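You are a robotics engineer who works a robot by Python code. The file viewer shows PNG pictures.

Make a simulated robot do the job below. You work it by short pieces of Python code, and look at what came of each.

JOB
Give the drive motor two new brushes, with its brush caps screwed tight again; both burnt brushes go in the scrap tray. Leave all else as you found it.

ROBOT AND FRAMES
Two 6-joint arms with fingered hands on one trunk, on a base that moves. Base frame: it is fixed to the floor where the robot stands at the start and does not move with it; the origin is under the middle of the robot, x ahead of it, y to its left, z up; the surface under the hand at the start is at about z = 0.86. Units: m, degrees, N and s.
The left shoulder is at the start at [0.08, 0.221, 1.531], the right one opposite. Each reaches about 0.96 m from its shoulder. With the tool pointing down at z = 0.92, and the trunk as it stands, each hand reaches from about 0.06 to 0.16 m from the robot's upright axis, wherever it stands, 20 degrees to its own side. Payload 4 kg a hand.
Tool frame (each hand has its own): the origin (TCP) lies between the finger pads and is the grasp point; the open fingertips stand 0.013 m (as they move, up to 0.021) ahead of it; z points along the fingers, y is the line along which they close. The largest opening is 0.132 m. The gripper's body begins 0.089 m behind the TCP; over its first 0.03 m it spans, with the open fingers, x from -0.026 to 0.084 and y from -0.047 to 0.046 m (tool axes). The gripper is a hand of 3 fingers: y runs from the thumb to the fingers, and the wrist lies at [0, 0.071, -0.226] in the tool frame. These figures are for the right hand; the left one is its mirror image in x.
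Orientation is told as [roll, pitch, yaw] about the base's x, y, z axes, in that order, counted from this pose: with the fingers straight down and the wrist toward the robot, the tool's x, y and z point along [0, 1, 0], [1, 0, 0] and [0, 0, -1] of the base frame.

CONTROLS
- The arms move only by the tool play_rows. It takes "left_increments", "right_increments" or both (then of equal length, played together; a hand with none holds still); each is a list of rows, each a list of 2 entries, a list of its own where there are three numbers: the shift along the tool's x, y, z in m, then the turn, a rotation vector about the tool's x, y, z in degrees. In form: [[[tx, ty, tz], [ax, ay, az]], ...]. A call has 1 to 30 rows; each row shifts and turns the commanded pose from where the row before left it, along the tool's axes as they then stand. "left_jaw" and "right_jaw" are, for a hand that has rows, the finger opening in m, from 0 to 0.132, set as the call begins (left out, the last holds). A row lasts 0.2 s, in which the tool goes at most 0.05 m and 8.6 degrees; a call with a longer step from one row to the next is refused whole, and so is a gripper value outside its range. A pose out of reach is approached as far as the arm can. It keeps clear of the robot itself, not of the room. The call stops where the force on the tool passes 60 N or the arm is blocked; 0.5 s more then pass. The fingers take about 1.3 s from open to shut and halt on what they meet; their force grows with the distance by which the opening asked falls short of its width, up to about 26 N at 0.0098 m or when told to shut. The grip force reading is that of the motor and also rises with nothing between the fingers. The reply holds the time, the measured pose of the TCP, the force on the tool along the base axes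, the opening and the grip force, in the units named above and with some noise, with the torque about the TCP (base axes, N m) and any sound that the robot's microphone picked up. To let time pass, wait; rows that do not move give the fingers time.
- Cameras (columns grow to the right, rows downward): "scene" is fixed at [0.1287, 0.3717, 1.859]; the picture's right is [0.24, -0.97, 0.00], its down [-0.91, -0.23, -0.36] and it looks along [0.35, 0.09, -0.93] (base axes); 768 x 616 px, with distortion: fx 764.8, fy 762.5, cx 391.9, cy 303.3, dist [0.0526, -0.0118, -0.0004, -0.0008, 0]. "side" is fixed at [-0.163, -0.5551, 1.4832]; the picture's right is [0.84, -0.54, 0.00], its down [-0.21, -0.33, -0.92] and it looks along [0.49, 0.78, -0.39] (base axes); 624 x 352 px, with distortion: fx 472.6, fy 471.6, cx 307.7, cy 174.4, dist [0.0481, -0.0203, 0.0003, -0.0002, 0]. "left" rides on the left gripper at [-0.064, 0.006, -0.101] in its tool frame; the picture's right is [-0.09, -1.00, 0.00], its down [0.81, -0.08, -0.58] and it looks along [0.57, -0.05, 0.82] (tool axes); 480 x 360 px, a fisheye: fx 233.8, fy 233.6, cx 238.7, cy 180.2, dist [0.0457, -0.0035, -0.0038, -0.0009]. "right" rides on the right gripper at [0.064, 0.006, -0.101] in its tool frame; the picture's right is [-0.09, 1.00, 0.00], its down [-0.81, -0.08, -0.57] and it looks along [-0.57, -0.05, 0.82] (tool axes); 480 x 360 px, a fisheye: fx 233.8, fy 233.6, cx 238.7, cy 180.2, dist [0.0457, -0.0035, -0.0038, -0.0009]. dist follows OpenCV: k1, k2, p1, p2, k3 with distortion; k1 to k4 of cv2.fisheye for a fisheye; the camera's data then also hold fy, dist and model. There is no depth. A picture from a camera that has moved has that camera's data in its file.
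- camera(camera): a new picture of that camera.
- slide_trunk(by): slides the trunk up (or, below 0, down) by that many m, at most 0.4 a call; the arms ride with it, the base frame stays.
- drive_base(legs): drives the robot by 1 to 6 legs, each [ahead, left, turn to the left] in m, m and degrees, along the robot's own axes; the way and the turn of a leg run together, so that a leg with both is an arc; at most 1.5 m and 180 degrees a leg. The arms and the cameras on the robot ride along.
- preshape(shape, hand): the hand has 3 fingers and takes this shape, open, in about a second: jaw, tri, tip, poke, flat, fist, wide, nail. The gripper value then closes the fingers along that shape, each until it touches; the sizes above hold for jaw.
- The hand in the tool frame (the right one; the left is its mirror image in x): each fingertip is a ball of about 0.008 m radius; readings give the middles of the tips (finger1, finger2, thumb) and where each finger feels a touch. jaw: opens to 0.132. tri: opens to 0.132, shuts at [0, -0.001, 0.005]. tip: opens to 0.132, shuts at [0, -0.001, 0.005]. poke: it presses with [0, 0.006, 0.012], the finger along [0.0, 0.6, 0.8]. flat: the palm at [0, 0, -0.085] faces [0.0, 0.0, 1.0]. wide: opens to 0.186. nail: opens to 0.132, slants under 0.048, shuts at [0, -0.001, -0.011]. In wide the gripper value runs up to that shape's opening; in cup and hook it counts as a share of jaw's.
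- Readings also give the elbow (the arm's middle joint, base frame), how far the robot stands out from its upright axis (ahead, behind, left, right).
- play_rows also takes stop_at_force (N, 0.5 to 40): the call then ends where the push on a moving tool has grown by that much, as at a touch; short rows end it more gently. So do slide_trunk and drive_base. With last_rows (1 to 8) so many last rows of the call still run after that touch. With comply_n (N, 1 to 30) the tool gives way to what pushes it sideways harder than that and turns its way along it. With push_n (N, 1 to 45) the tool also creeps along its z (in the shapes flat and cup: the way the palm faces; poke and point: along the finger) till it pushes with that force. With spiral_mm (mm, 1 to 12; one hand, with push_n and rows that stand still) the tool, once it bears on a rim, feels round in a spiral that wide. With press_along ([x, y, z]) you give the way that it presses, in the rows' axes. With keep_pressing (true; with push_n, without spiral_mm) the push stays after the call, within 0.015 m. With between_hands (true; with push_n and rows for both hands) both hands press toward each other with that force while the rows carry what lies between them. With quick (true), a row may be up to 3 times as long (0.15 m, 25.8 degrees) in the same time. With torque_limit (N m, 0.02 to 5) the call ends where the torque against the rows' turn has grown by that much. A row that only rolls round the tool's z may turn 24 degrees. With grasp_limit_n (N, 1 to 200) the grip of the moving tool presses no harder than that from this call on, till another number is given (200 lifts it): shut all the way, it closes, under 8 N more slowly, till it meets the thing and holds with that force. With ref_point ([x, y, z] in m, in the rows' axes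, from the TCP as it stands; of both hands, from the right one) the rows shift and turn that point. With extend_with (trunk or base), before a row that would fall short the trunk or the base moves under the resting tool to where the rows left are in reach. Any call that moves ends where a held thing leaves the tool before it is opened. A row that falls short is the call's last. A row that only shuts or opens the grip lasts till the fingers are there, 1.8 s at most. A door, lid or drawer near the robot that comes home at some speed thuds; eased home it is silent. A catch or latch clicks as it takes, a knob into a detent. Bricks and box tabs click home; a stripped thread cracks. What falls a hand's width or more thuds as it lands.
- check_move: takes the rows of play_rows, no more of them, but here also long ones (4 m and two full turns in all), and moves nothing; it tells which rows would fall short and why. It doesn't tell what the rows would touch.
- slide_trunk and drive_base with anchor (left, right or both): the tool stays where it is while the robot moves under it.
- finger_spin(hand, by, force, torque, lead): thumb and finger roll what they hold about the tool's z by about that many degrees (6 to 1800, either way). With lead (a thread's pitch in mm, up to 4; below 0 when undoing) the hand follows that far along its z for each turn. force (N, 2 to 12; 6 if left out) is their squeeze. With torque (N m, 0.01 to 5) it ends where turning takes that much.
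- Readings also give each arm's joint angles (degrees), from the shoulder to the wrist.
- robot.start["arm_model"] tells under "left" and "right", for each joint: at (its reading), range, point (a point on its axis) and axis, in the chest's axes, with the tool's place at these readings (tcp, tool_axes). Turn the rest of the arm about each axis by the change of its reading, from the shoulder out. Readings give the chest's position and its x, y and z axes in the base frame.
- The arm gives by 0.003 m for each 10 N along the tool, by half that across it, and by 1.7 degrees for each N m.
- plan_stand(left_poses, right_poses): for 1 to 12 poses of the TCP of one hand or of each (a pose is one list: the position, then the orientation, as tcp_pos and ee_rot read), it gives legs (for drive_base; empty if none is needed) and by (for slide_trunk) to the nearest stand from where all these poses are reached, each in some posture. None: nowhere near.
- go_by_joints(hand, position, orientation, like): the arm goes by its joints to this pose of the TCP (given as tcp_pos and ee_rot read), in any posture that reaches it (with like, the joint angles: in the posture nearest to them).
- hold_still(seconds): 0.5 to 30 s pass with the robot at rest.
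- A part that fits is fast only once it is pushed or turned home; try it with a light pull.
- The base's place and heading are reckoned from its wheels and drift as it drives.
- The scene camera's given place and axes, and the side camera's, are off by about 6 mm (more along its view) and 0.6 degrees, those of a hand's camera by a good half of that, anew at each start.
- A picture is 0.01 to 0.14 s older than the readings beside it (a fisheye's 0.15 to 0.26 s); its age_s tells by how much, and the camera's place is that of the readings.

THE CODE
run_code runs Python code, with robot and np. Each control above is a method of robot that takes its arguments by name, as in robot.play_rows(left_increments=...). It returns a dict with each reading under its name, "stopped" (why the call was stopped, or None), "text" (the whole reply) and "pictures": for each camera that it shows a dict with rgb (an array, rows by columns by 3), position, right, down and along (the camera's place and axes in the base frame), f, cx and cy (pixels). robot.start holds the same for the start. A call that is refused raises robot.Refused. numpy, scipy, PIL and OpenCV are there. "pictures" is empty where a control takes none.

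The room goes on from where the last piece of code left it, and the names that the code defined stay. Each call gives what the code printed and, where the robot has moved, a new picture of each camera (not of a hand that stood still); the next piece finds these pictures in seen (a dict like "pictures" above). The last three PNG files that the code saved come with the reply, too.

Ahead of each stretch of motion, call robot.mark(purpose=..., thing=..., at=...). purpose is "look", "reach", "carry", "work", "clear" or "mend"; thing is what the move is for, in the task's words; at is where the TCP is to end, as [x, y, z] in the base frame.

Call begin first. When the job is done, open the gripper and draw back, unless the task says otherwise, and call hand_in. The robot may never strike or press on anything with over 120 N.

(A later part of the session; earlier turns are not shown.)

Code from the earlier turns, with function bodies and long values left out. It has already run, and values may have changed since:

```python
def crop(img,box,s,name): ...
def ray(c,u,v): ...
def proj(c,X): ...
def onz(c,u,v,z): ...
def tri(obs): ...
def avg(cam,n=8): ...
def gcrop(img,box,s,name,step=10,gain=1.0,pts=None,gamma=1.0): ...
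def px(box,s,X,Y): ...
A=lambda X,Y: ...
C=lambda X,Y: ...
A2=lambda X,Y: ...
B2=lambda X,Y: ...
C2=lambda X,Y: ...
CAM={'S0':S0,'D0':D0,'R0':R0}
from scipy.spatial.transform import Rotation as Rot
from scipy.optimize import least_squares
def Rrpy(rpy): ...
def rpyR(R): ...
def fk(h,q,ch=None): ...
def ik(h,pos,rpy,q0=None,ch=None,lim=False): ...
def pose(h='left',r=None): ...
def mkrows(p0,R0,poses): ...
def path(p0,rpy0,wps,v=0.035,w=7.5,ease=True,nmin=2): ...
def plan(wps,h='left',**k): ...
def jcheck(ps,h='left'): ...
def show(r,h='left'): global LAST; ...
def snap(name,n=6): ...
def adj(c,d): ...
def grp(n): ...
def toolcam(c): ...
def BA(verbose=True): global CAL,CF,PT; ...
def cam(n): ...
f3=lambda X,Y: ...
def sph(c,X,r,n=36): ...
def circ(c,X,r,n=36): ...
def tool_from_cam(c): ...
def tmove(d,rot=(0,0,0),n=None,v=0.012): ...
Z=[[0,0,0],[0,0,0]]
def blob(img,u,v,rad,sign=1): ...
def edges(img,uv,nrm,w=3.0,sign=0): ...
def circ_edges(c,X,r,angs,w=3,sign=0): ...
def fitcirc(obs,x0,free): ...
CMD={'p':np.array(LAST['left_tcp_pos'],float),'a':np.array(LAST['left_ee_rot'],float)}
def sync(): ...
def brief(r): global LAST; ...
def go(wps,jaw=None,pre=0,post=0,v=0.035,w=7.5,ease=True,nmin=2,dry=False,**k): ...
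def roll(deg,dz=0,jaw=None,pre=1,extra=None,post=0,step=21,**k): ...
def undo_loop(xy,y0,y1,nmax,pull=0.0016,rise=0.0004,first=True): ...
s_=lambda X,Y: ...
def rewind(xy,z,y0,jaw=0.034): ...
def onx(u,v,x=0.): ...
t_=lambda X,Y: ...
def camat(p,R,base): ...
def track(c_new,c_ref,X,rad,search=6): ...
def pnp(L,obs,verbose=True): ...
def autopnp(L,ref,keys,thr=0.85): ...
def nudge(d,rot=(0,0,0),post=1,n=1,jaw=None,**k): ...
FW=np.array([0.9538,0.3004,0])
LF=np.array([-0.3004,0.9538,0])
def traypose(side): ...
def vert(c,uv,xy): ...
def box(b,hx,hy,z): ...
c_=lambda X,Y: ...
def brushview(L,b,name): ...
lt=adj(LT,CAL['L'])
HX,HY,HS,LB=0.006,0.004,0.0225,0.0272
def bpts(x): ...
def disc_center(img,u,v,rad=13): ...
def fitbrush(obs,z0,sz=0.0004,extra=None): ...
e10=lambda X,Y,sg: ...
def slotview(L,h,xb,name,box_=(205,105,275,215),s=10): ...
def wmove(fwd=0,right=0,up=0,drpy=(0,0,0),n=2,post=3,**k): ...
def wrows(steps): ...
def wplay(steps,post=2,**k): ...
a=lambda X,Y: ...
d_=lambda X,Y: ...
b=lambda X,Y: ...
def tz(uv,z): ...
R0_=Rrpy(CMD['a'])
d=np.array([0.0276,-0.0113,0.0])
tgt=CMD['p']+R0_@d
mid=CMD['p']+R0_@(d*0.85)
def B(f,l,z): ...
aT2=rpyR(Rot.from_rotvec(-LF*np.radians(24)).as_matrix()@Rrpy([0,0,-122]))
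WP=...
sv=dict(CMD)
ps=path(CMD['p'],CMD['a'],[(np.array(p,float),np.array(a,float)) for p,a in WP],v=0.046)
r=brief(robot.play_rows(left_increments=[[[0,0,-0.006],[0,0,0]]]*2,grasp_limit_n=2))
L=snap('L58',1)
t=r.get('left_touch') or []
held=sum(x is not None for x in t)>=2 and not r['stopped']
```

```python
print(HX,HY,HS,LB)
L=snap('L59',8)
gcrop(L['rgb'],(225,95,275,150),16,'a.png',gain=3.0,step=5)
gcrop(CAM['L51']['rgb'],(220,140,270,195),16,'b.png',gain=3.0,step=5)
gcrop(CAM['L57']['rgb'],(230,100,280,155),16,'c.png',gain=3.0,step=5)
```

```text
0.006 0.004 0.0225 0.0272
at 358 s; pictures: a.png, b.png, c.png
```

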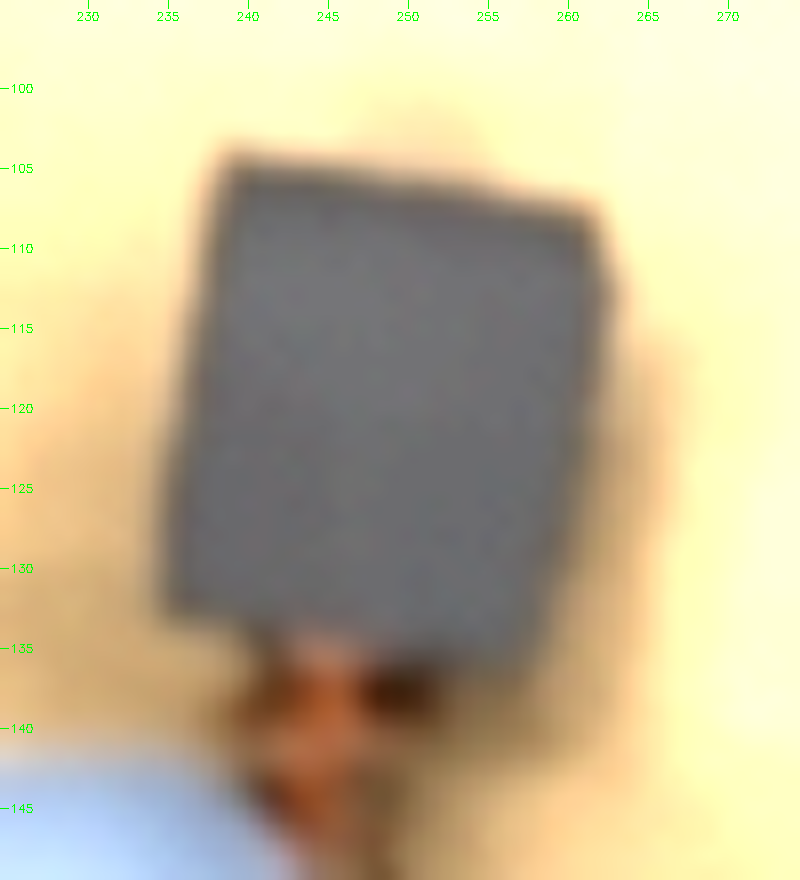

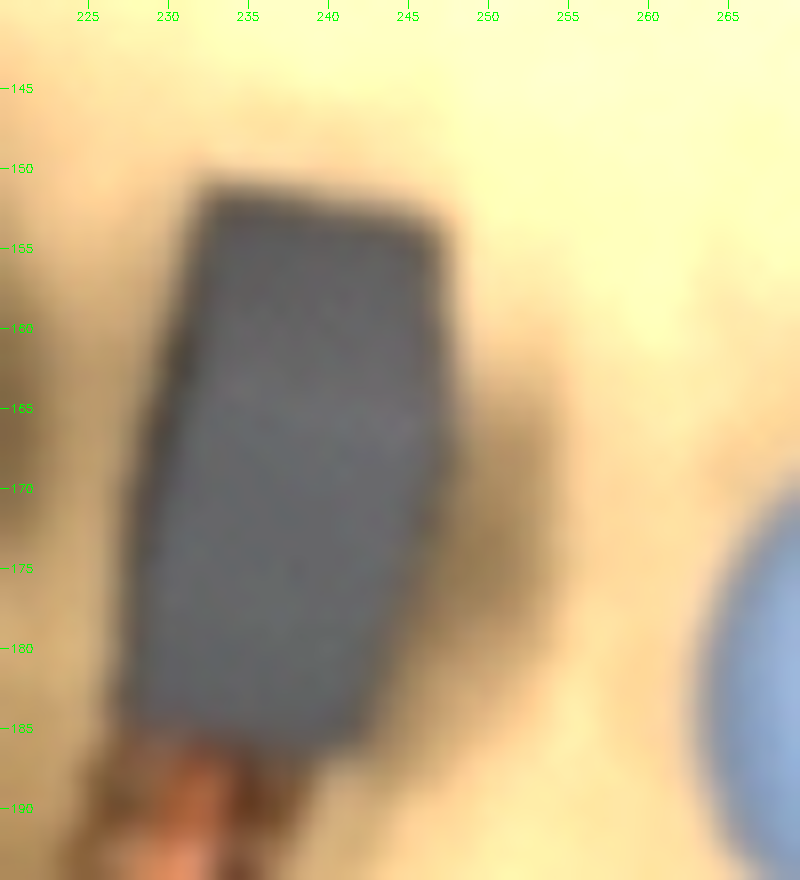

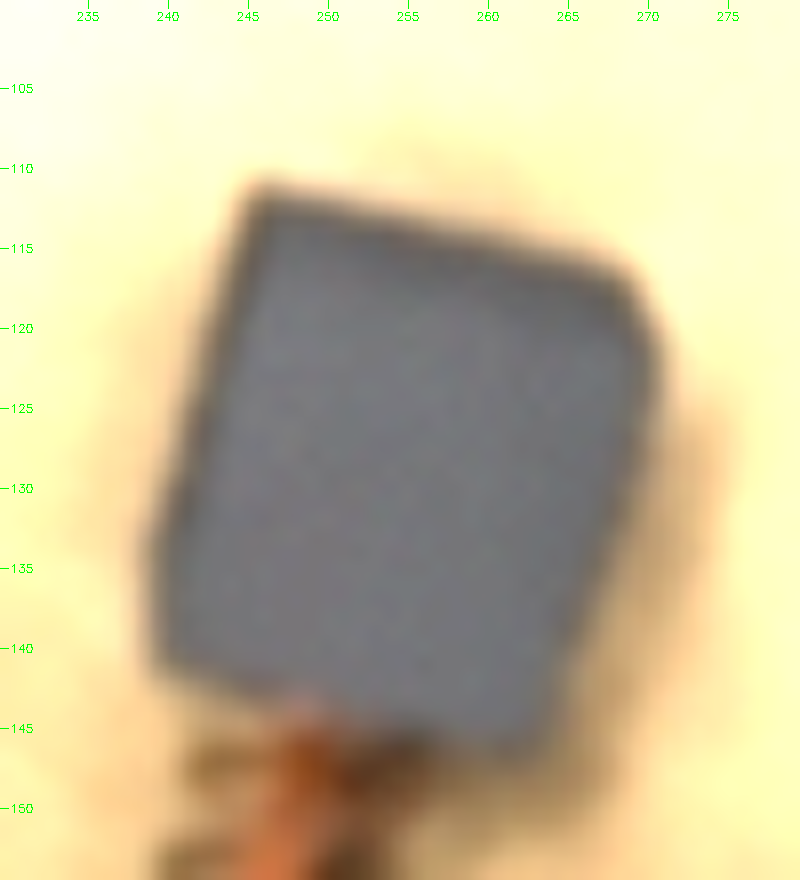

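```python
def blk(x,w,h,l,zb):
    c=np.array([x[0],x[1],zb]); e=np.array([np.cos(x[2]),np.sin(x[2]),0]); n=np.array([-e[1],e[0],0]); u=np.array([0,0,-1.])
    return lambda a,b,k: c+e*a*l/2+n*b*w/2+u*k*h
o51={(-1,1,0):(232,151),(-1,-1,0):(247.2,152.7),(-1,-1,1):(248,167),(1,1,1):(226.8,185),(1,-1,1):(242,187)}
o57={(-1,1,0):(245.3,111),(-1,-1,0):(269,116.3),(-1,-1,1):(271,122),(1,1,1):(239.2,141.3),(1,-1,1):(263,147),(1,1,0):(238.5,134.5)}
def f(x):
    W,T,l=x[6:9]; A=blk(x[0:3],T,W,l,-0.0015); Bk=blk(x[3:6],W,T,l,-0.0015)
    return np.concatenate([proj(lt,A(*k))[0]-v for k,v in o51.items()]+[proj(lt,Bk(*k))[0]-v for k,v in o57.items()])
s=least_squares(f,[0,0,0,-0.025,0,0,0.012,0.008,0.012],x_scale=[1e-3,1e-3,.02]*2+[1e-3]*3); print(s.x*1e3,np.round(s.fun,1))
o59={(-1,1,0):(238.3,103.7),(-1,-1,0):(262,107.3),(1,1,1):(234.5,133),(1,-1,1):(258,136.7)}
def f2(x):
    A=blk(x[:3],*s.x[6:9],x[3]); return np.concatenate([proj(lt,A(*k))[0]-v for k,v in o59.items()]+[[(x[3]-0.0065)/0.002]])
s2=least_squares(f2,[-0.025,0,0,0.006],x_scale=[1e-3,1e-3,.02,1e-3]); print(s2.x*1e3,np.degrees(s2.x[2]),np.round(s2.fun,1))
for k in ['L9','L10','L28','L30','L31','L32','L33']:
    if k in CAM: r=CAM[k]['r']; print(k,r['left_tcp_pos'],r['left_shape'],r['left_opening'],r['left_fingertips'],r.get('left_touch'))
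```

```text
[ -3.6819   0.641  107.3653 -24.3985  -5.0577 137.2117  11.2817   7.4227  12.1493] [ 0.2  0.2 -0.1  1.2 -0.2 -1.1  0.  -0.4  0.1  0.2 -0.3 -0.4  0.2  0.1  0.2  0.2 -0.5  0.2  0.3 -0.1  0.2  0.2]
[-25.4147  -2.5743  60.2212   6.1962] 3.450418099797527 [ 0.2  0.1 -0.2  0.2 -0.1 -0.   0.1 -0.2 -0.2]
L9 [0.4033, 0.4458, 0.9895] tip 0.0184 [[-0.0126, 0.0151, 0.0049], [0.0118, 0.0145, 0.0054], [0.0004, -0.0201, 0.0038]] [[-0.009, 0.0098, 0.0058], [0.0076, 0.0112, 0.005], [0.0, -0.013, 0.004]]
L10 [0.4049, 0.4452, 0.992] tip 0.0181 [[-0.0117, 0.0165, 0.0059], [0.0123, 0.015, 0.0051], [0.0001, -0.0179, 0.0048]] [[-0.0098, 0.0121, 0.0053], [0.0069, 0.0115, 0.005], [0.0004, -0.0115, 0.0045]]
L28 [0.4102, 0.1879, 0.9415] tip 0.0194 [[-0.0121, 0.0182, 0.0059], [0.0118, 0.0176, 0.0045], [-0.0005, -0.0191, 0.004]] [[-0.009, 0.0042, 0.0054], None, [-0.0048, -0.0018, 0.0049]]
L30 [0.4114, 0.1882, 0.8973] tip 0.0066 [[-0.0118, 0.0127, 0.0063], [0.012, 0.013, 0.0048], [-0.0002, -0.0117, 0.0039]] [[-0.0101, 0.0124, 0.0141], [0.0113, 0.0124, 0.0142], [-0.0012, -0.0125, 0.014]]
L31 [0.413, 0.1914, 0.8985] tip 0.0131 [[-0.0117, 0.0144, 0.0048], [0.0117, 0.0149, 0.0052], [0.0004, -0.0149, 0.0041]] [[-0.0101, 0.0124, 0.0141], [0.0113, 0.0124, 0.0142], [-0.0012, -0.0125, 0.014]]
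L32 [0.413, 0.1914, 0.8986] tip 0.0131 [[-0.0117, 0.0144, 0.0048], [0.0117, 0.0149, 0.0052], [0.0004, -0.0149, 0.0041]] [[-0.0101, 0.0124, 0.0141], [0.0113, 0.0124, 0.0142], [-0.0012, -0.0125, 0.014]]
L33 [0.4129, 0.1915, 0.8986] tip 0.0028 [[-0.0118, 0.0096, 0.0046], [0.012, 0.0105, 0.0056], [0.001, -0.0088, 0.0041]] [[-0.0051, 0.0062, 0.0051], [0.0071, 0.0054, 0.0035], [0.0001, -0.0021, 0.0051]]
at 358 s; pictures: none, as the robot has not moved
```

```python
sync(); CMD['p'][:2]=[0.3990,0.5568] if False else CMD['p'][:2]
R0_=Rrpy(CMD['a']); d=np.array([0.0232,-0.0074,-0.001]); tgt=CMD['p']+R0_@d
robot.mark(purpose='mend',thing='burnt brush',at=[float(v) for v in tgt])
rows=[[[0.004,-0.001,-0.0025],[0,0,0]],[[0.012,-0.004,-0.0005],[0,0,0]],[[0.0072,-0.0024,0.002],[0,0,0]]]+[Z]*3
r=brief(robot.play_rows(left_increments=rows,grasp_limit_n=5)); CMD['p']=tgt; print(r['left_fingertips'])
L=snap('L60',6); gcrop(L['rgb'],(205,45,295,200),7,'b.png',gain=2.4,step=5)
```

```text
358.9 stop: None p [0.4212, 0.5503, 0.8681] [-0.1, 0.0, -126.5] F [-0.3, 0.5, -0.4] M [-0.02, 0.01, 0.0] open 0.0001 gf 4.8 {'left_mean force': [0.0, -0.47, 0.01]}
[[-0.0123, 0.0023, -0.0106], [0.0116, 0.004, -0.0115], [-0.0005, -0.0051, -0.0131]]
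at 364 s; pictures: scene, left, side, b.png
```

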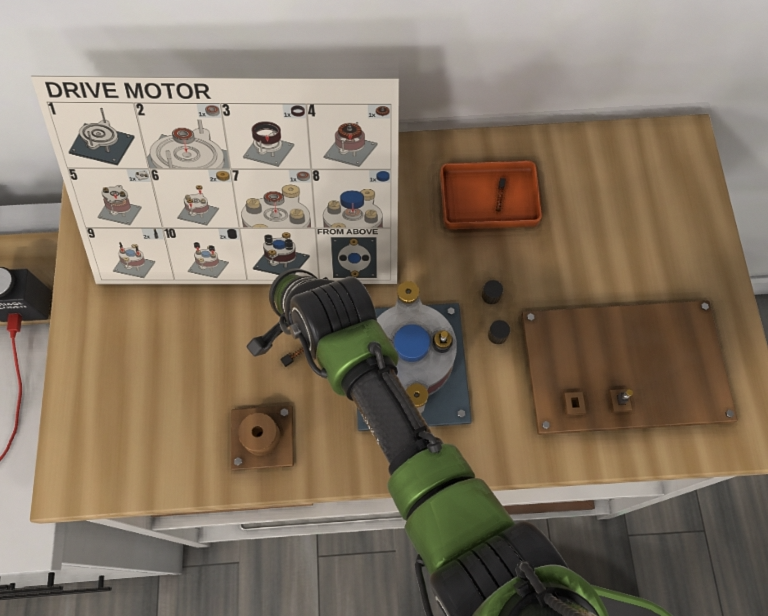

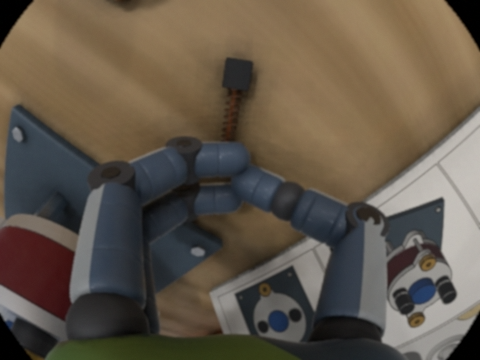

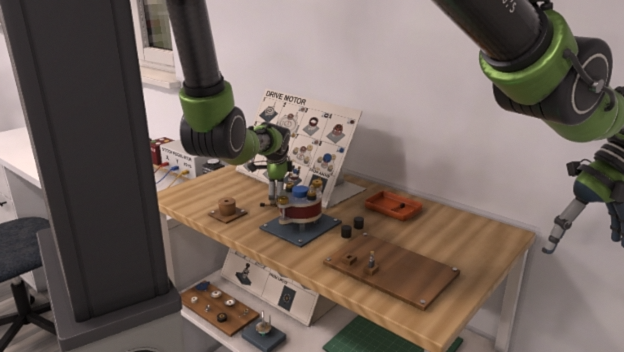

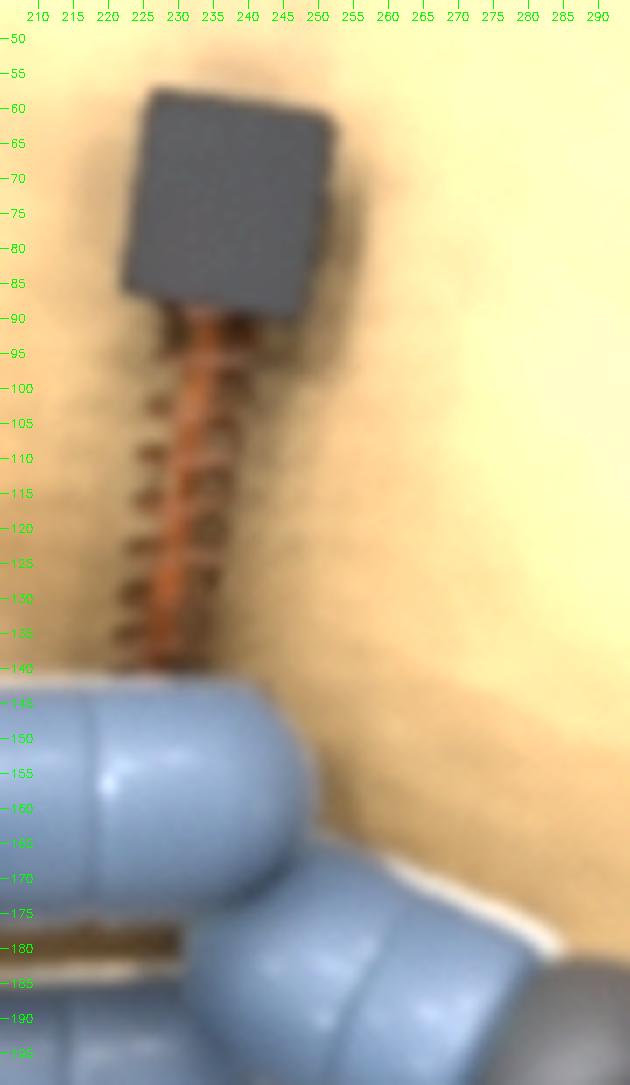

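```python
BD=s.x[6:9].copy()
def fitblk(o,edge=False,x0=(-0.025,0,0),zb=0.006,sz=0.002):
    w,h=(BD[1],BD[0]) if edge else (BD[0],BD[1])
    def f2(x):
        A=blk(x[:3],w,h,BD[2],x[3]); return np.concatenate([proj(lt,A(*k))[0]-v for k,v in o.items()]+[[(x[3]-zb)/sz*0.3]])
    q=least_squares(f2,[*x0,zb],x_scale=[1e-3,1e-3,.02,1e-3]); print('centre',q.x[:2]*1e3,'angle',np.degrees(q.x[2]),'bench z',q.x[3]*1e3,np.round(q.fun,1)); return q.x
x=fitblk({(-1,1,0):(226,57),(-1,-1,0):(252.3,60.5),(1,1,1):(222,86),(1,-1,1):(248,90)},zb=0.0075,sz=0.001)
print('spring',tz((227.5,138),x[3]-0.0037),tz((234,92),x[3]-0.0037))
print('finger1',tz((233,158),-0.011))
```

```text
centre [-46.9693   4.7019] angle 3.021136763574323 bench z 6.508140269247314 [ 0.5 -0.2 -0.5  0.   0.   0.2 -0.  -0.1 -0.3]
spring [-0.0149  0.0065  0.0028] [-0.0382  0.0053  0.0028]
finger1 [-0.0117  0.0032 -0.011 ]
at 364 s; pictures: none, as the robot has not moved
```

```python
tgt=CMD['p']+Rrpy(CMD['a'])@np.array([0.001,0.0127,0.003])
robot.mark(purpose='mend',thing='burnt brush',at=[float(v) for v in tgt])
r=brief(robot.play_rows(left_increments=[[[0.001,0.0013,0.0012],[0,0,0]],Z,Z,Z],push_n=1.5)); print(r['left_fingertips'],r.get('left_touch'))
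t=r.get('left_touch')
if not t or t[0] is None:
    r=brief(robot.play_rows(left_increments=[Z]*2,push_n=1.5)); t=r.get('left_touch'); print(r['left_fingertips'],t)
if t and t[0] is not None:
    r=brief(robot.play_rows(left_increments=[[[0,0.0023,0],[0,0,0]]]*5+[Z],push_n=1.5)); print(r['left_fingertips'],r.get('left_touch'))
sync()
L=snap('L61',3); gcrop(L['rgb'],(205,45,295,200),7,'b.png',gain=2.4,step=5)
```

```text
366.2 stop: None p [0.4209, 0.5466, 0.8646] [-0.1, 0.0, -126.5] F [-0.7, 0.6, 0.2] M [0.01, 0.03, -0.02] open 0.0001 gf 5.6 {'left_mean force': [0.27, 0.13, 0.1]}
[[-0.0123, 0.0023, -0.0106], [0.0116, 0.004, -0.0115], [-0.0005, -0.0051, -0.0131]] None
367.3 stop: None p [0.4229, 0.5468, 0.8638] [-0.1, 0.0, -126.5] F [-0.2, 0.6, 1.2] M [0.04, 0.0, 0.0] open 0.0001 gf 4.9 {'left_mean force': [0.1, 0.07, 0.7]}
[[-0.0123, 0.0027, -0.0127], [0.0116, 0.004, -0.0115], [-0.0005, -0.0051, -0.0131]] None
at 370 s; pictures: scene, left, side, b.png
```

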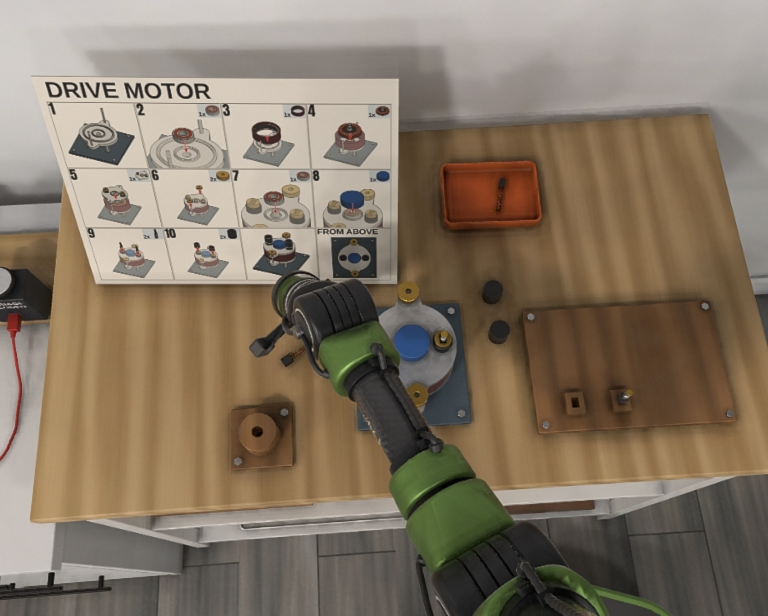

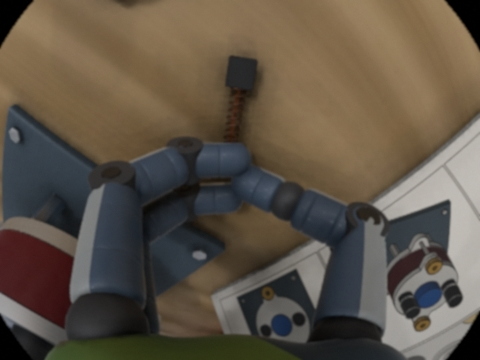

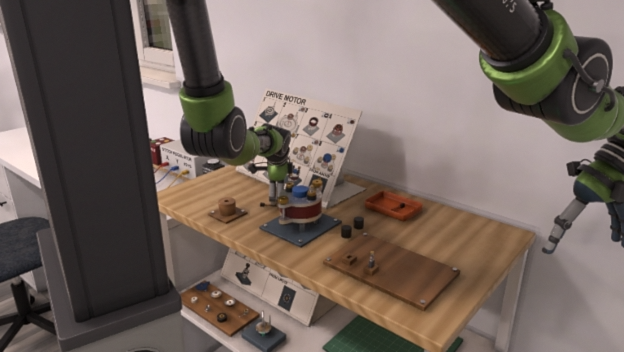

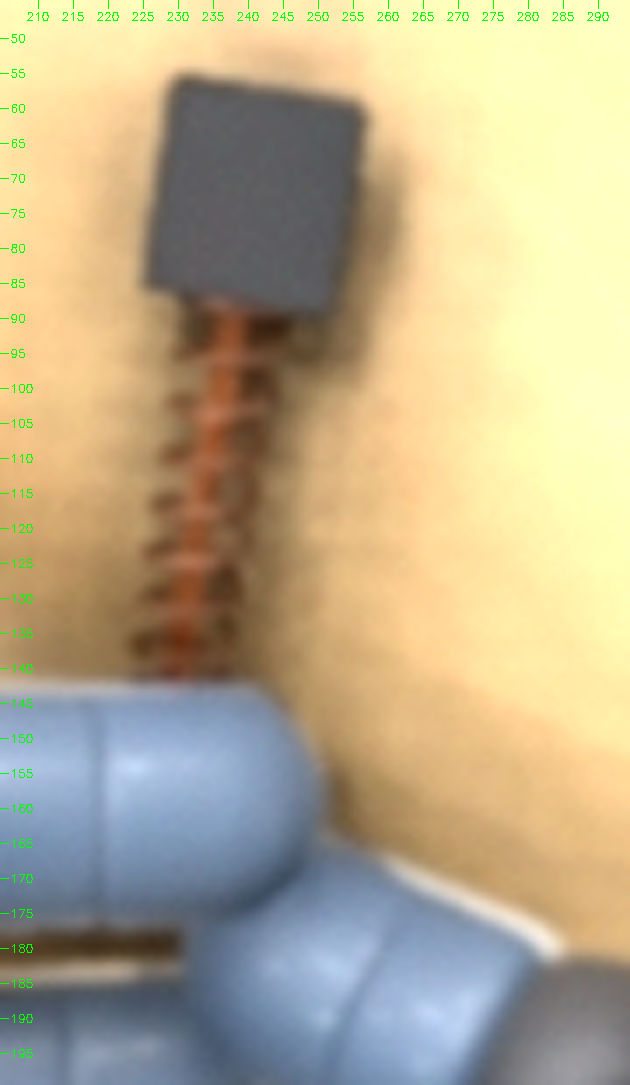

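```python
r=brief(robot.play_rows(left_increments=[[[0,0.0023,0],[0,0,0]]]*5+[Z,Z],push_n=1.5)); print(r['left_fingertips'],r.get('left_touch'))
sync()
L=snap('L62',2); gcrop(L['rgb'],(205,45,295,200),7,'b.png',gain=2.4,step=5)
```

```text
373.5 stop: None p [0.415, 0.5383, 0.8637] [-0.1, 0.0, -126.6] F [-0.2, 0.7, 2.5] M [0.03, 0.0, 0.01] open 0.0001 gf 4.9 {'left_mean force': [0.63, 0.33, 2.99], 'left_touch': [None, None, [-0.0029, -0.0014, -0.0075]]}
[[-0.0123, 0.0027, -0.0127], [0.0116, 0.004, -0.0115], [0.0003, -0.0054, -0.0129]] [None, None, [-0.0029, -0.0014, -0.0075]]
at 374 s; pictures: scene, left, side, b.png
```

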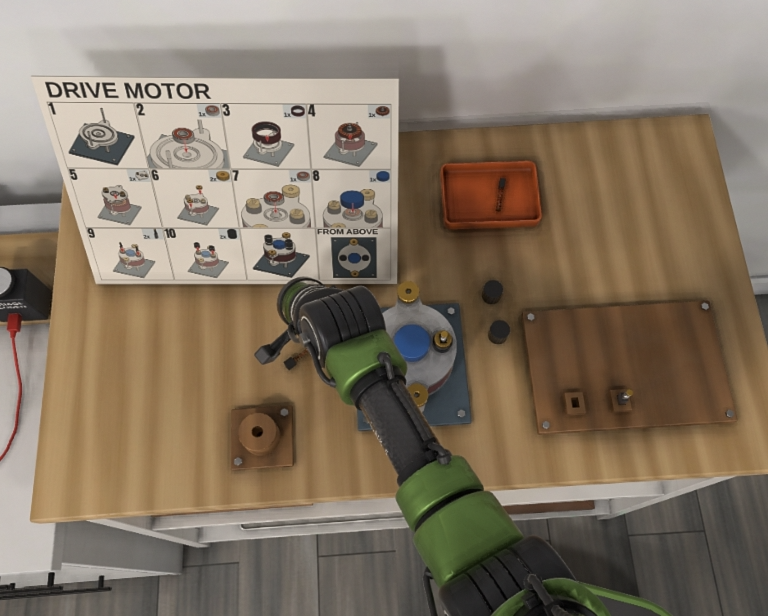

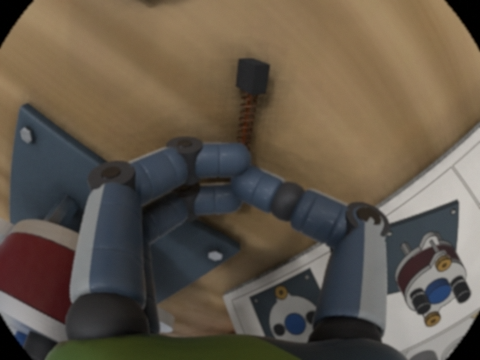

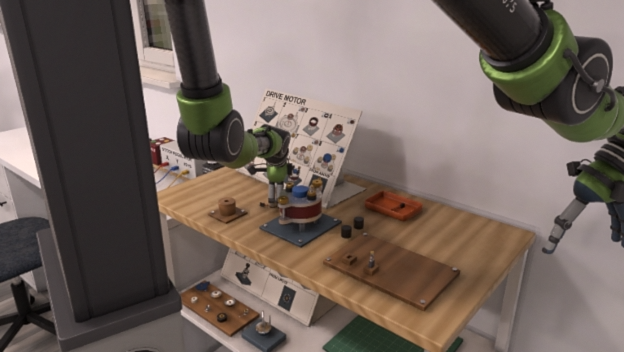

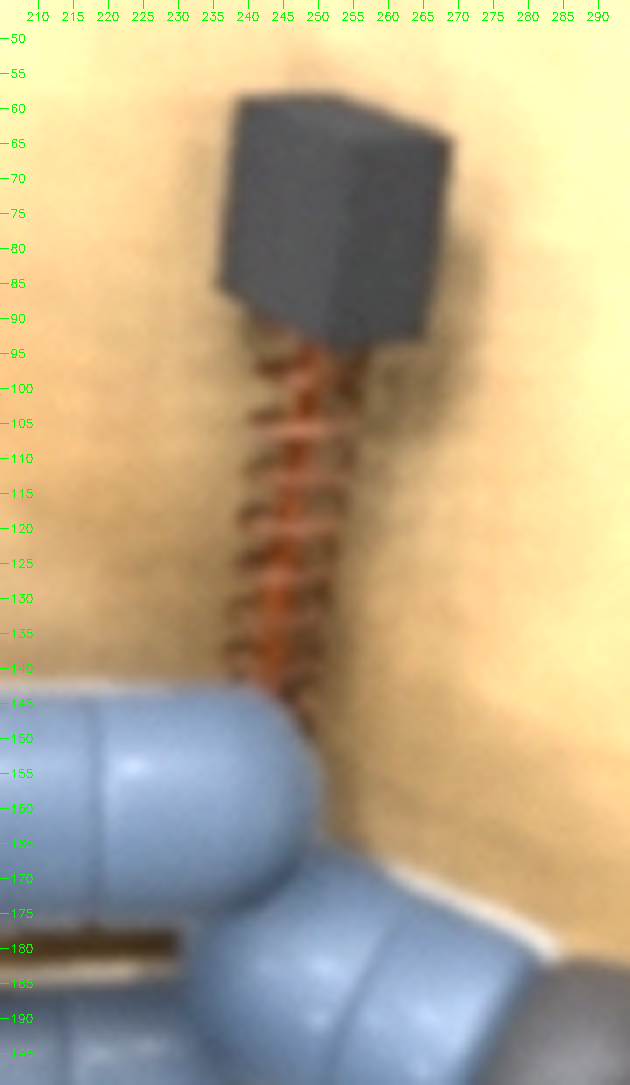

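```python
r=brief(robot.play_rows(left_increments=[[[0,0.002,0],[0,0,0]]]*3+[Z,Z],push_n=1.5)); print(r['left_fingertips'],r.get('left_touch'))
sync()
L=snap('L63',2); gcrop(L['rgb'],(205,45,295,200),7,'b.png',gain=2.4,step=5)
```

```text
374.8 stop: None p [0.411, 0.5331, 0.8634] [-0.1, 0.0, -126.5] F [0.6, -0.1, 1.3] M [0.01, -0.02, 0.0] open 0.0001 gf 4.7 {'left_mean force': [0.15, 0.29, 0.56]}
[[-0.0123, 0.0027, -0.0127], [0.0116, 0.004, -0.0115], [0.0003, -0.0054, -0.0129]] None
at 375 s; pictures: scene, left, side, b.png
```

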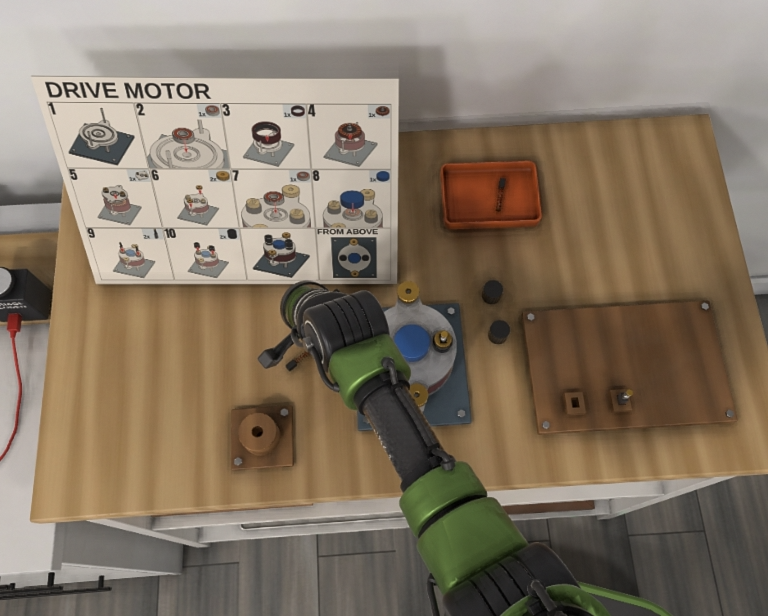

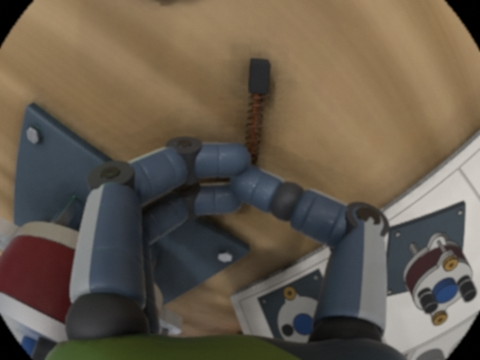

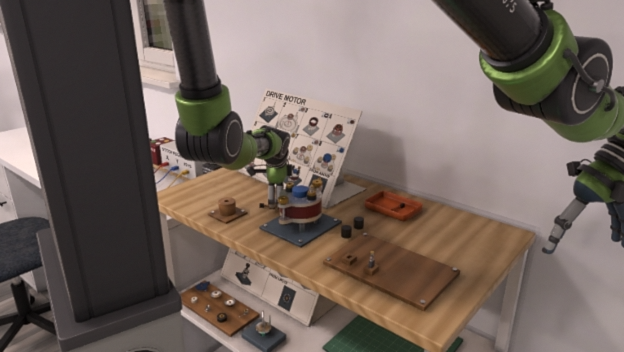

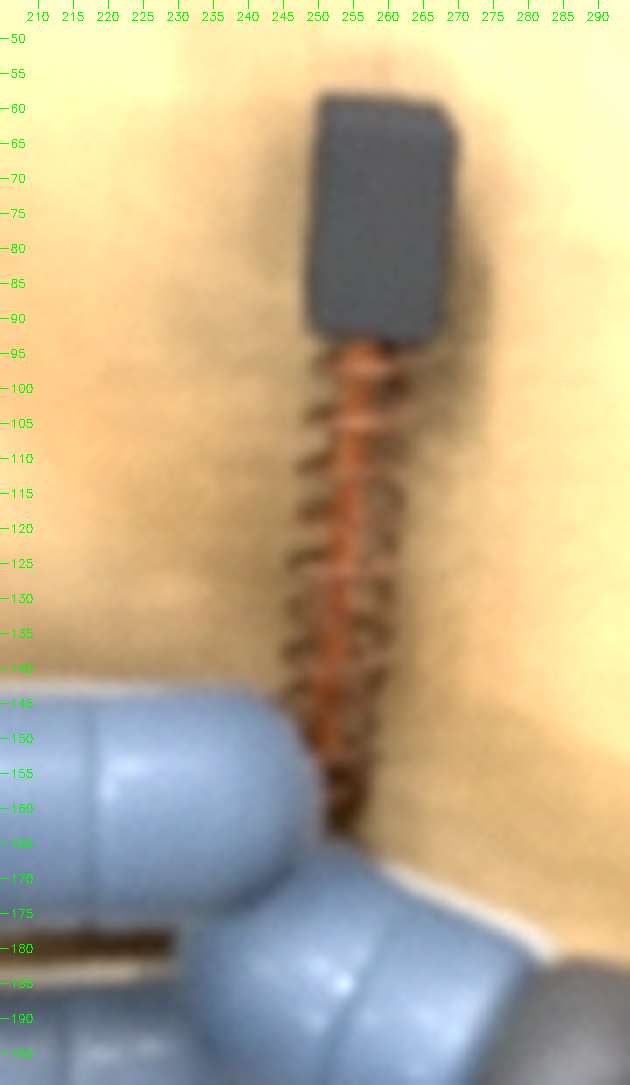

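```python
x=fitblk({(-1,1,0):(250,57.7),(-1,-1,0):(267.3,58.7),(-1,-1,1):(270,65),(1,1,1):(249.5,92.5),(1,-1,1):(267.5,93.5)},edge=True,x0=(-0.047,-0.005,0),zb=0.003,sz=0.001)
print(tz((251,150),x[3]-0.004))
R0_=Rrpy(CMD['a']); d=np.array([x[0]-0.0062,x[1],0.0]); p0=CMD['p'].copy()
tgt=p0+R0_@d; tgt[2]=0.8625
robot.mark(purpose='mend',thing='burnt brush',at=[float(tgt[0]),float(tgt[1]),0.858])
r=nudge([0,0.001,-0.010],post=0)
w1=p0+R0_@(d*0.5); w1[2]=0.880; w2=p0+R0_@d; w2[2]=0.873
r=go([(w1,[0,0,-126.5]),(w2,[0,0,-126.5]),(tgt,[0,0,-126.5])],v=0.014,jaw=0.022,post=3)
print(r['left_fingertips'],r['left_joint angles'])
L=snap('L64',5); gcrop(L['rgb'],(195,140,285,235),10,'b.png',gain=2.4,step=5)
```

```text
centre [-47.9444  -4.0362] angle -2.542360694686706 bench z 1.699982908140883 [-0.1  1.1 -0.   1.4  0.6 -1.8 -0.5 -0.4  0.1 -0.1 -0.4]
[-0.0121 -0.0053 -0.0023]
375.7 stop: None p [0.4113, 0.5324, 0.8728] [-0.1, 0.0, -126.5] F [-0.5, 0.4, -0.8] M [-0.01, -0.02, -0.02] open 0.0001 gf 4.8 {}
377.7 stop: None p [0.3704, 0.567, 0.8623] [-0.4, 0.1, -126.1] F [-0.8, 0.5, -0.3] M [0.01, -0.02, 0.02] open 0.0218 gf 0.1 {'left_mean force': [0.73, -0.15, -0.29]}
[[-0.0115, 0.0194, -0.0106], [0.0122, 0.019, -0.0105], [-0.0005, -0.0195, -0.0117]] [49.4, 2.8, 0.0, 73.6, -5.2, -36.4, -172.5]
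at 378 s; pictures: scene, left, side, b.png
```

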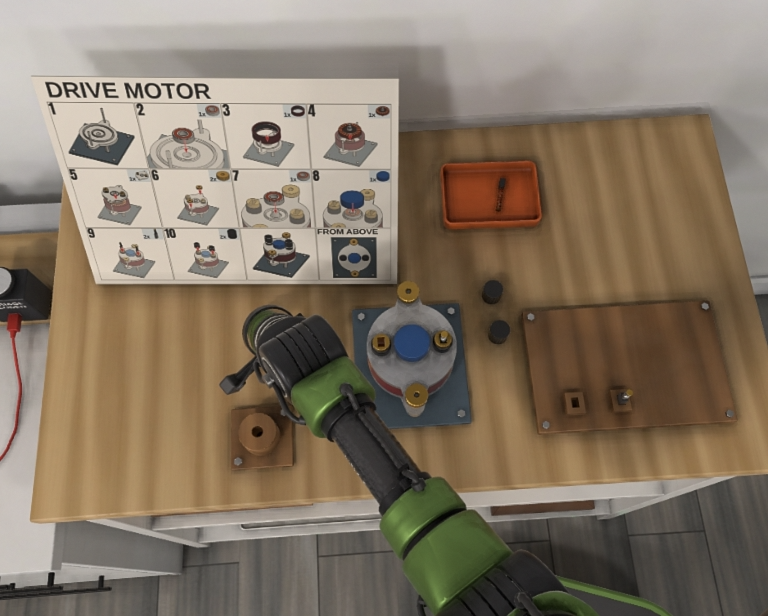

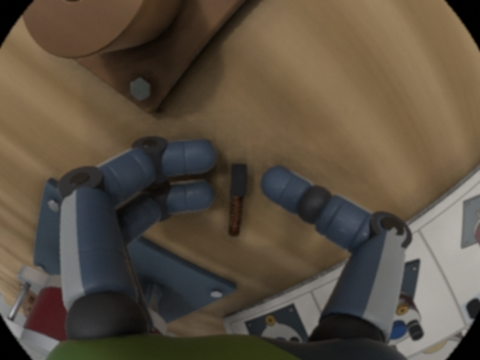

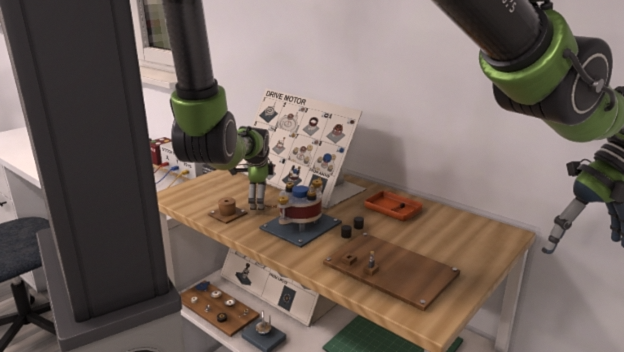

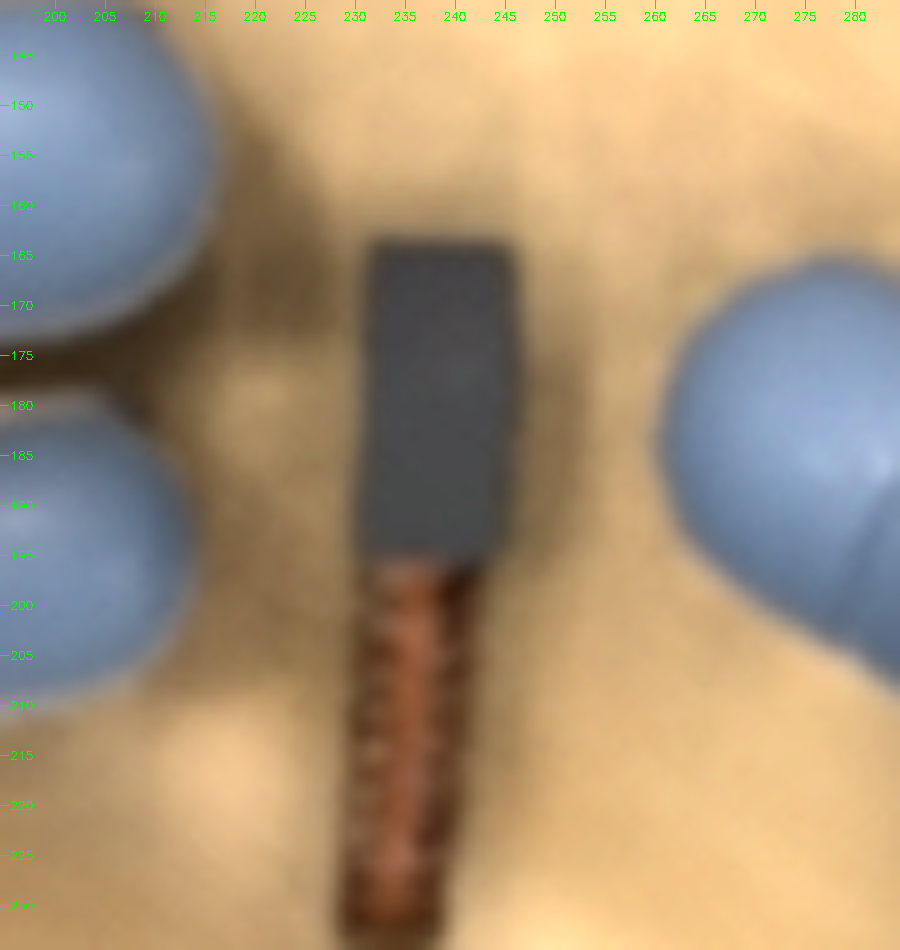

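```python
x=fitblk({(-1,1,0):(231,163.3),(-1,-1,0):(245.7,163.5),(-1,-1,1):(246.7,177),(1,1,1):(229.8,195.3),(1,-1,1):(244.7,195.8)},edge=True,x0=(0.006,0,0),zb=0.0022,sz=0.001)
print(tz((233.5,230),x[3]-0.004))
```

```text
centre [ 4.4322 -0.4958] angle -2.295310936457084 bench z 1.3670970447572799 [ 0.4  0.   0.1  0.5 -0.4 -0.8  0.1  0.1 -0.2  0.2 -0.2]
[ 0.0439 -0.0014 -0.0026]
at 378 s; pictures: none, as the robot has not moved
```

```python
robot.mark(purpose='mend',thing='burnt brush',at=[0.369,0.568,0.858])
r=brief(robot.play_rows(left_increments=[[[-0.0017,0,0.0025],[0,0,0]]]+[Z]*4,push_n=2.5))
r=brief(robot.play_rows(left_increments=[Z]*4,push_n=2.5,left_jaw=0.0,grasp_limit_n=2.5)); sync(); print(r['left_fingertips'])
L=snap('L65',1); gcrop(L['rgb'],(195,140,295,240),8,'a.png',gain=2.4,step=5)
r=nudge([0,0,-0.005],n=1,post=0) if False else brief(robot.play_rows(left_increments=[[[0,0,-0.004],[0,0,0]]]*2+[Z]))
if r['stopped']: sync()
else: CMD['p']=CMD['p']+[0,0,0.008]
print(r['left_fingertips'])
L=snap('L66',1); gcrop(L['rgb'],(195,140,295,240),8,'b.png',gain=2.4,step=5)
```

```text
379.0 stop: None p [0.3702, 0.5686, 0.8579] [-0.5, 0.4, -126.1] F [0.6, 0.2, 2.7] M [0.02, -0.05, 0.0] open 0.0218 gf 0.1 {'left_mean force': [0.02, -0.21, 1.61], 'left_touch': [None, None, [0.0025, -0.0183, -0.0018]]}
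380.6 stop: None p [0.3698, 0.5675, 0.8577] [-0.5, 0.1, -126.1] F [0.4, 1.1, 1.2] M [0.04, -0.01, 0.02] open 0.0003 gf 2.6 {'left_mean force': [0.31, 0.83, 2.26], 'left_touch': [None, [0.0077, 0.0029, -0.0101], [0.0028, -0.0039, -0.0072]]}
[[-0.0129, 0.0062, -0.0106], [0.0118, 0.0096, -0.0101], [0.0001, -0.009, -0.0118]]
381.4 stop: None p [0.3705, 0.5673, 0.8643] [-0.5, 0.1, -126.1] F [0.0, -0.7, 0.2] M [0.02, 0.04, -0.03] open 0.0 gf 2.1 {'left_touch': [None, [0.008, 0.0039, -0.0097], [0.0039, -0.0028, -0.0109]]}
[[-0.0129, 0.0062, -0.0106], [0.0118, 0.0096, -0.0101], [0.0001, -0.009, -0.0118]]
at 381 s; pictures: scene, left, side, a.png, b.png
```

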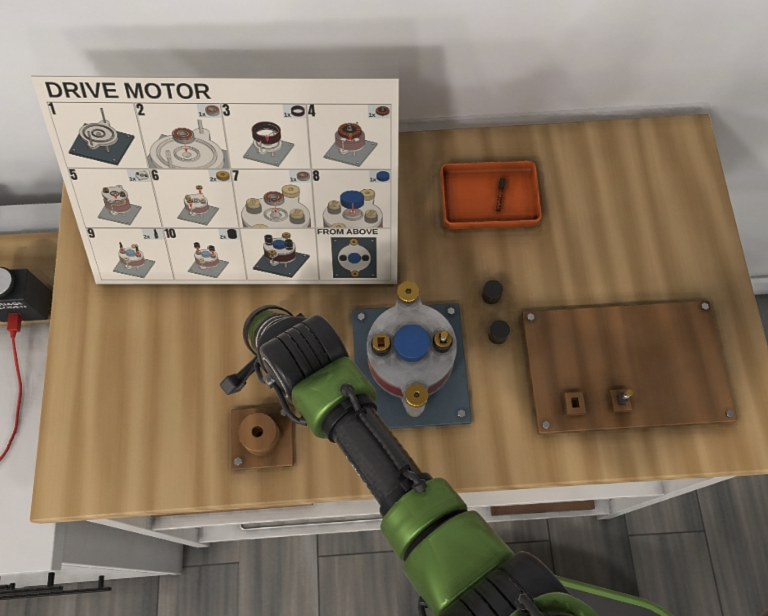

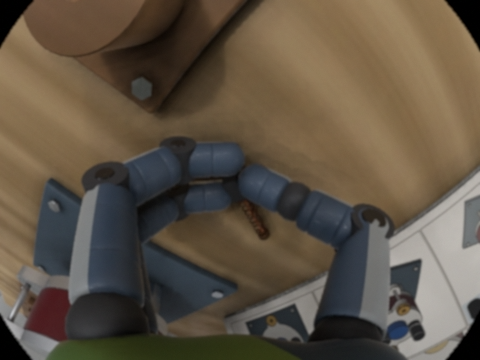

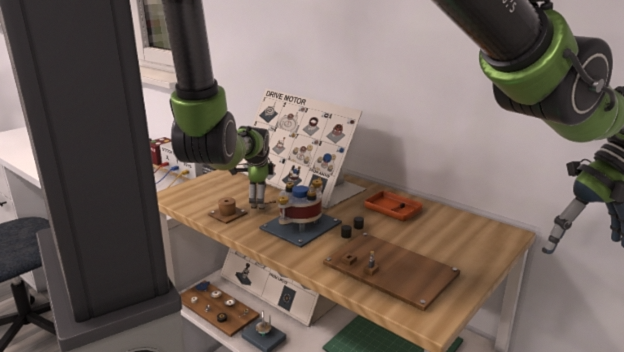

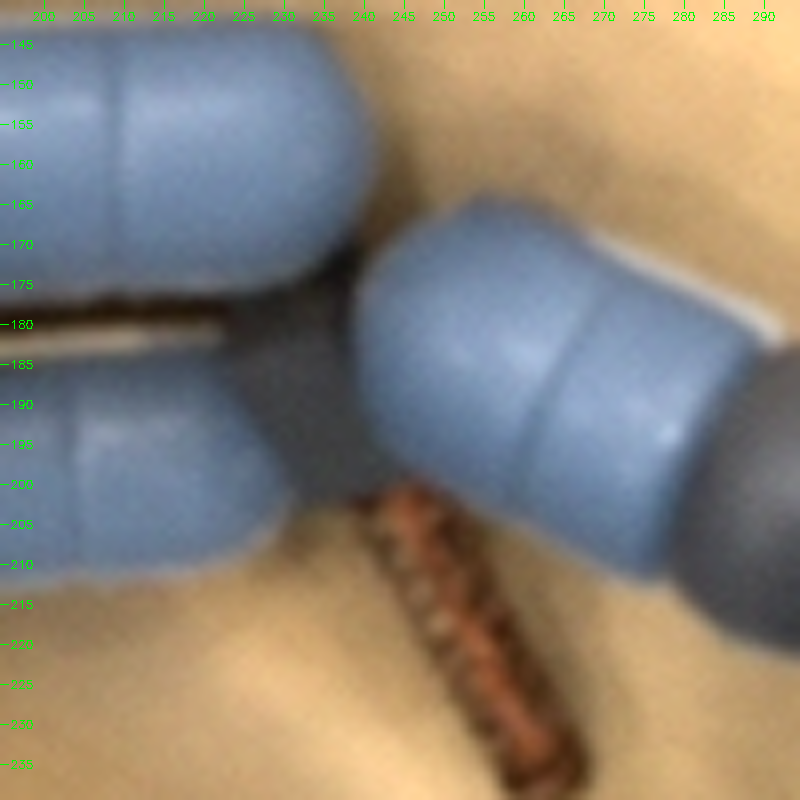

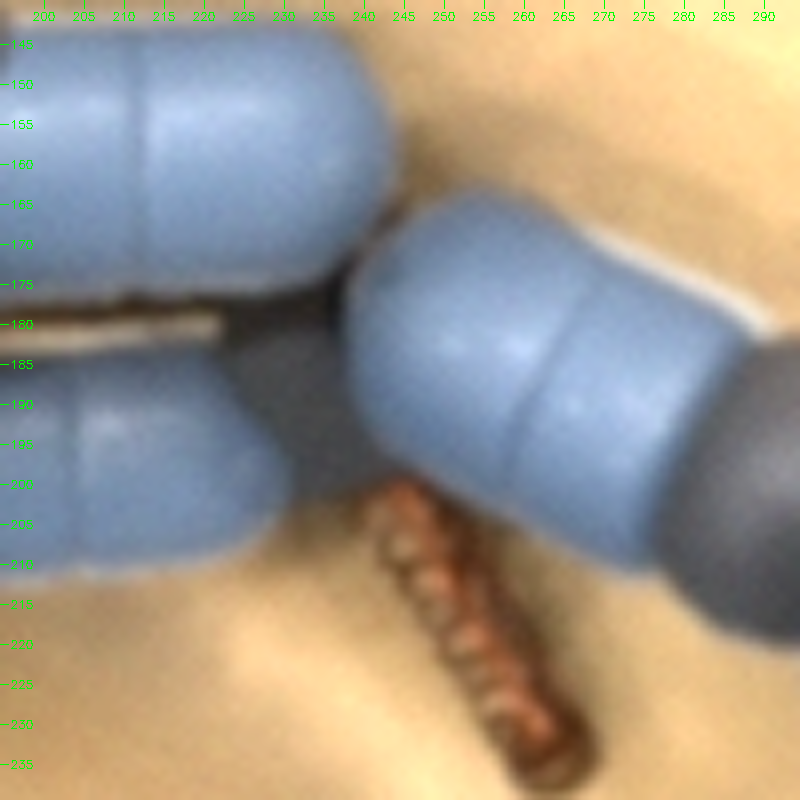

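```python
aT2=rpyR(Rot.from_rotvec(-LF*np.radians(18)).as_matrix()@Rrpy([0,0,-130])); print(aT2)
p0=CMD['p']; f0,l0=p0@FW,p0@LF
WP=[(B(f0+0.012,l0-0.010,0.955),[0,0,-126]),(B(0.570,0.340,1.015),[1,2,-126]),(B(0.650,0.220,1.012),[5,8,-127]),(B(0.738,0.162,0.945),aT2),(B(0.763,0.157,0.888),aT2)]
ps=path(CMD['p'],CMD['a'],[(np.array(p,float),np.array(a,float)) for p,a in WP],v=0.044)
rows=mkrows(CMD['p'],Rrpy(CMD['a']),ps); ck=robot.check_move(left_increments=rows)['text']; print(len(rows),ck)
if 'every row is in reach' in ck:
    robot.mark(purpose='carry',thing='burnt brush',at=[float(v) for v in WP[-1][0]])
    r=go(WP,v=0.044,post=2); print(r['left_fingertips'])
    L=snap('L67',1); gcrop(L['rgb'],(150,100,330,280),5,'b.png',gain=1.6,step=10)
```

```text
[   9.9075   15.1037 -128.6833]
15 every row is in reach
left fingertips at the last pose, as now bent (base frame): [[0.663, 0.379, 0.897], [0.679, 0.361, 0.899], [0.681, 0.383, 0.904]]
385.1 stop: None p [0.6812, 0.3775, 0.8886] [10.4, 14.8, -128.8] F [0.3, 0.3, 0.4] M [0.01, 0.0, 0.0] open 0.0 gf 2.4 {'left_mean force': [0.26, 0.05, -0.32], 'left_touch': [None, [0.0073, 0.0042, -0.0096], [0.0043, -0.0029, -0.0108]]}
[[-0.0129, 0.0062, -0.0106], [0.0124, 0.0092, -0.0097], [0.0001, -0.009, -0.0118]]
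at 385 s; pictures: scene, left, side, b.png
```

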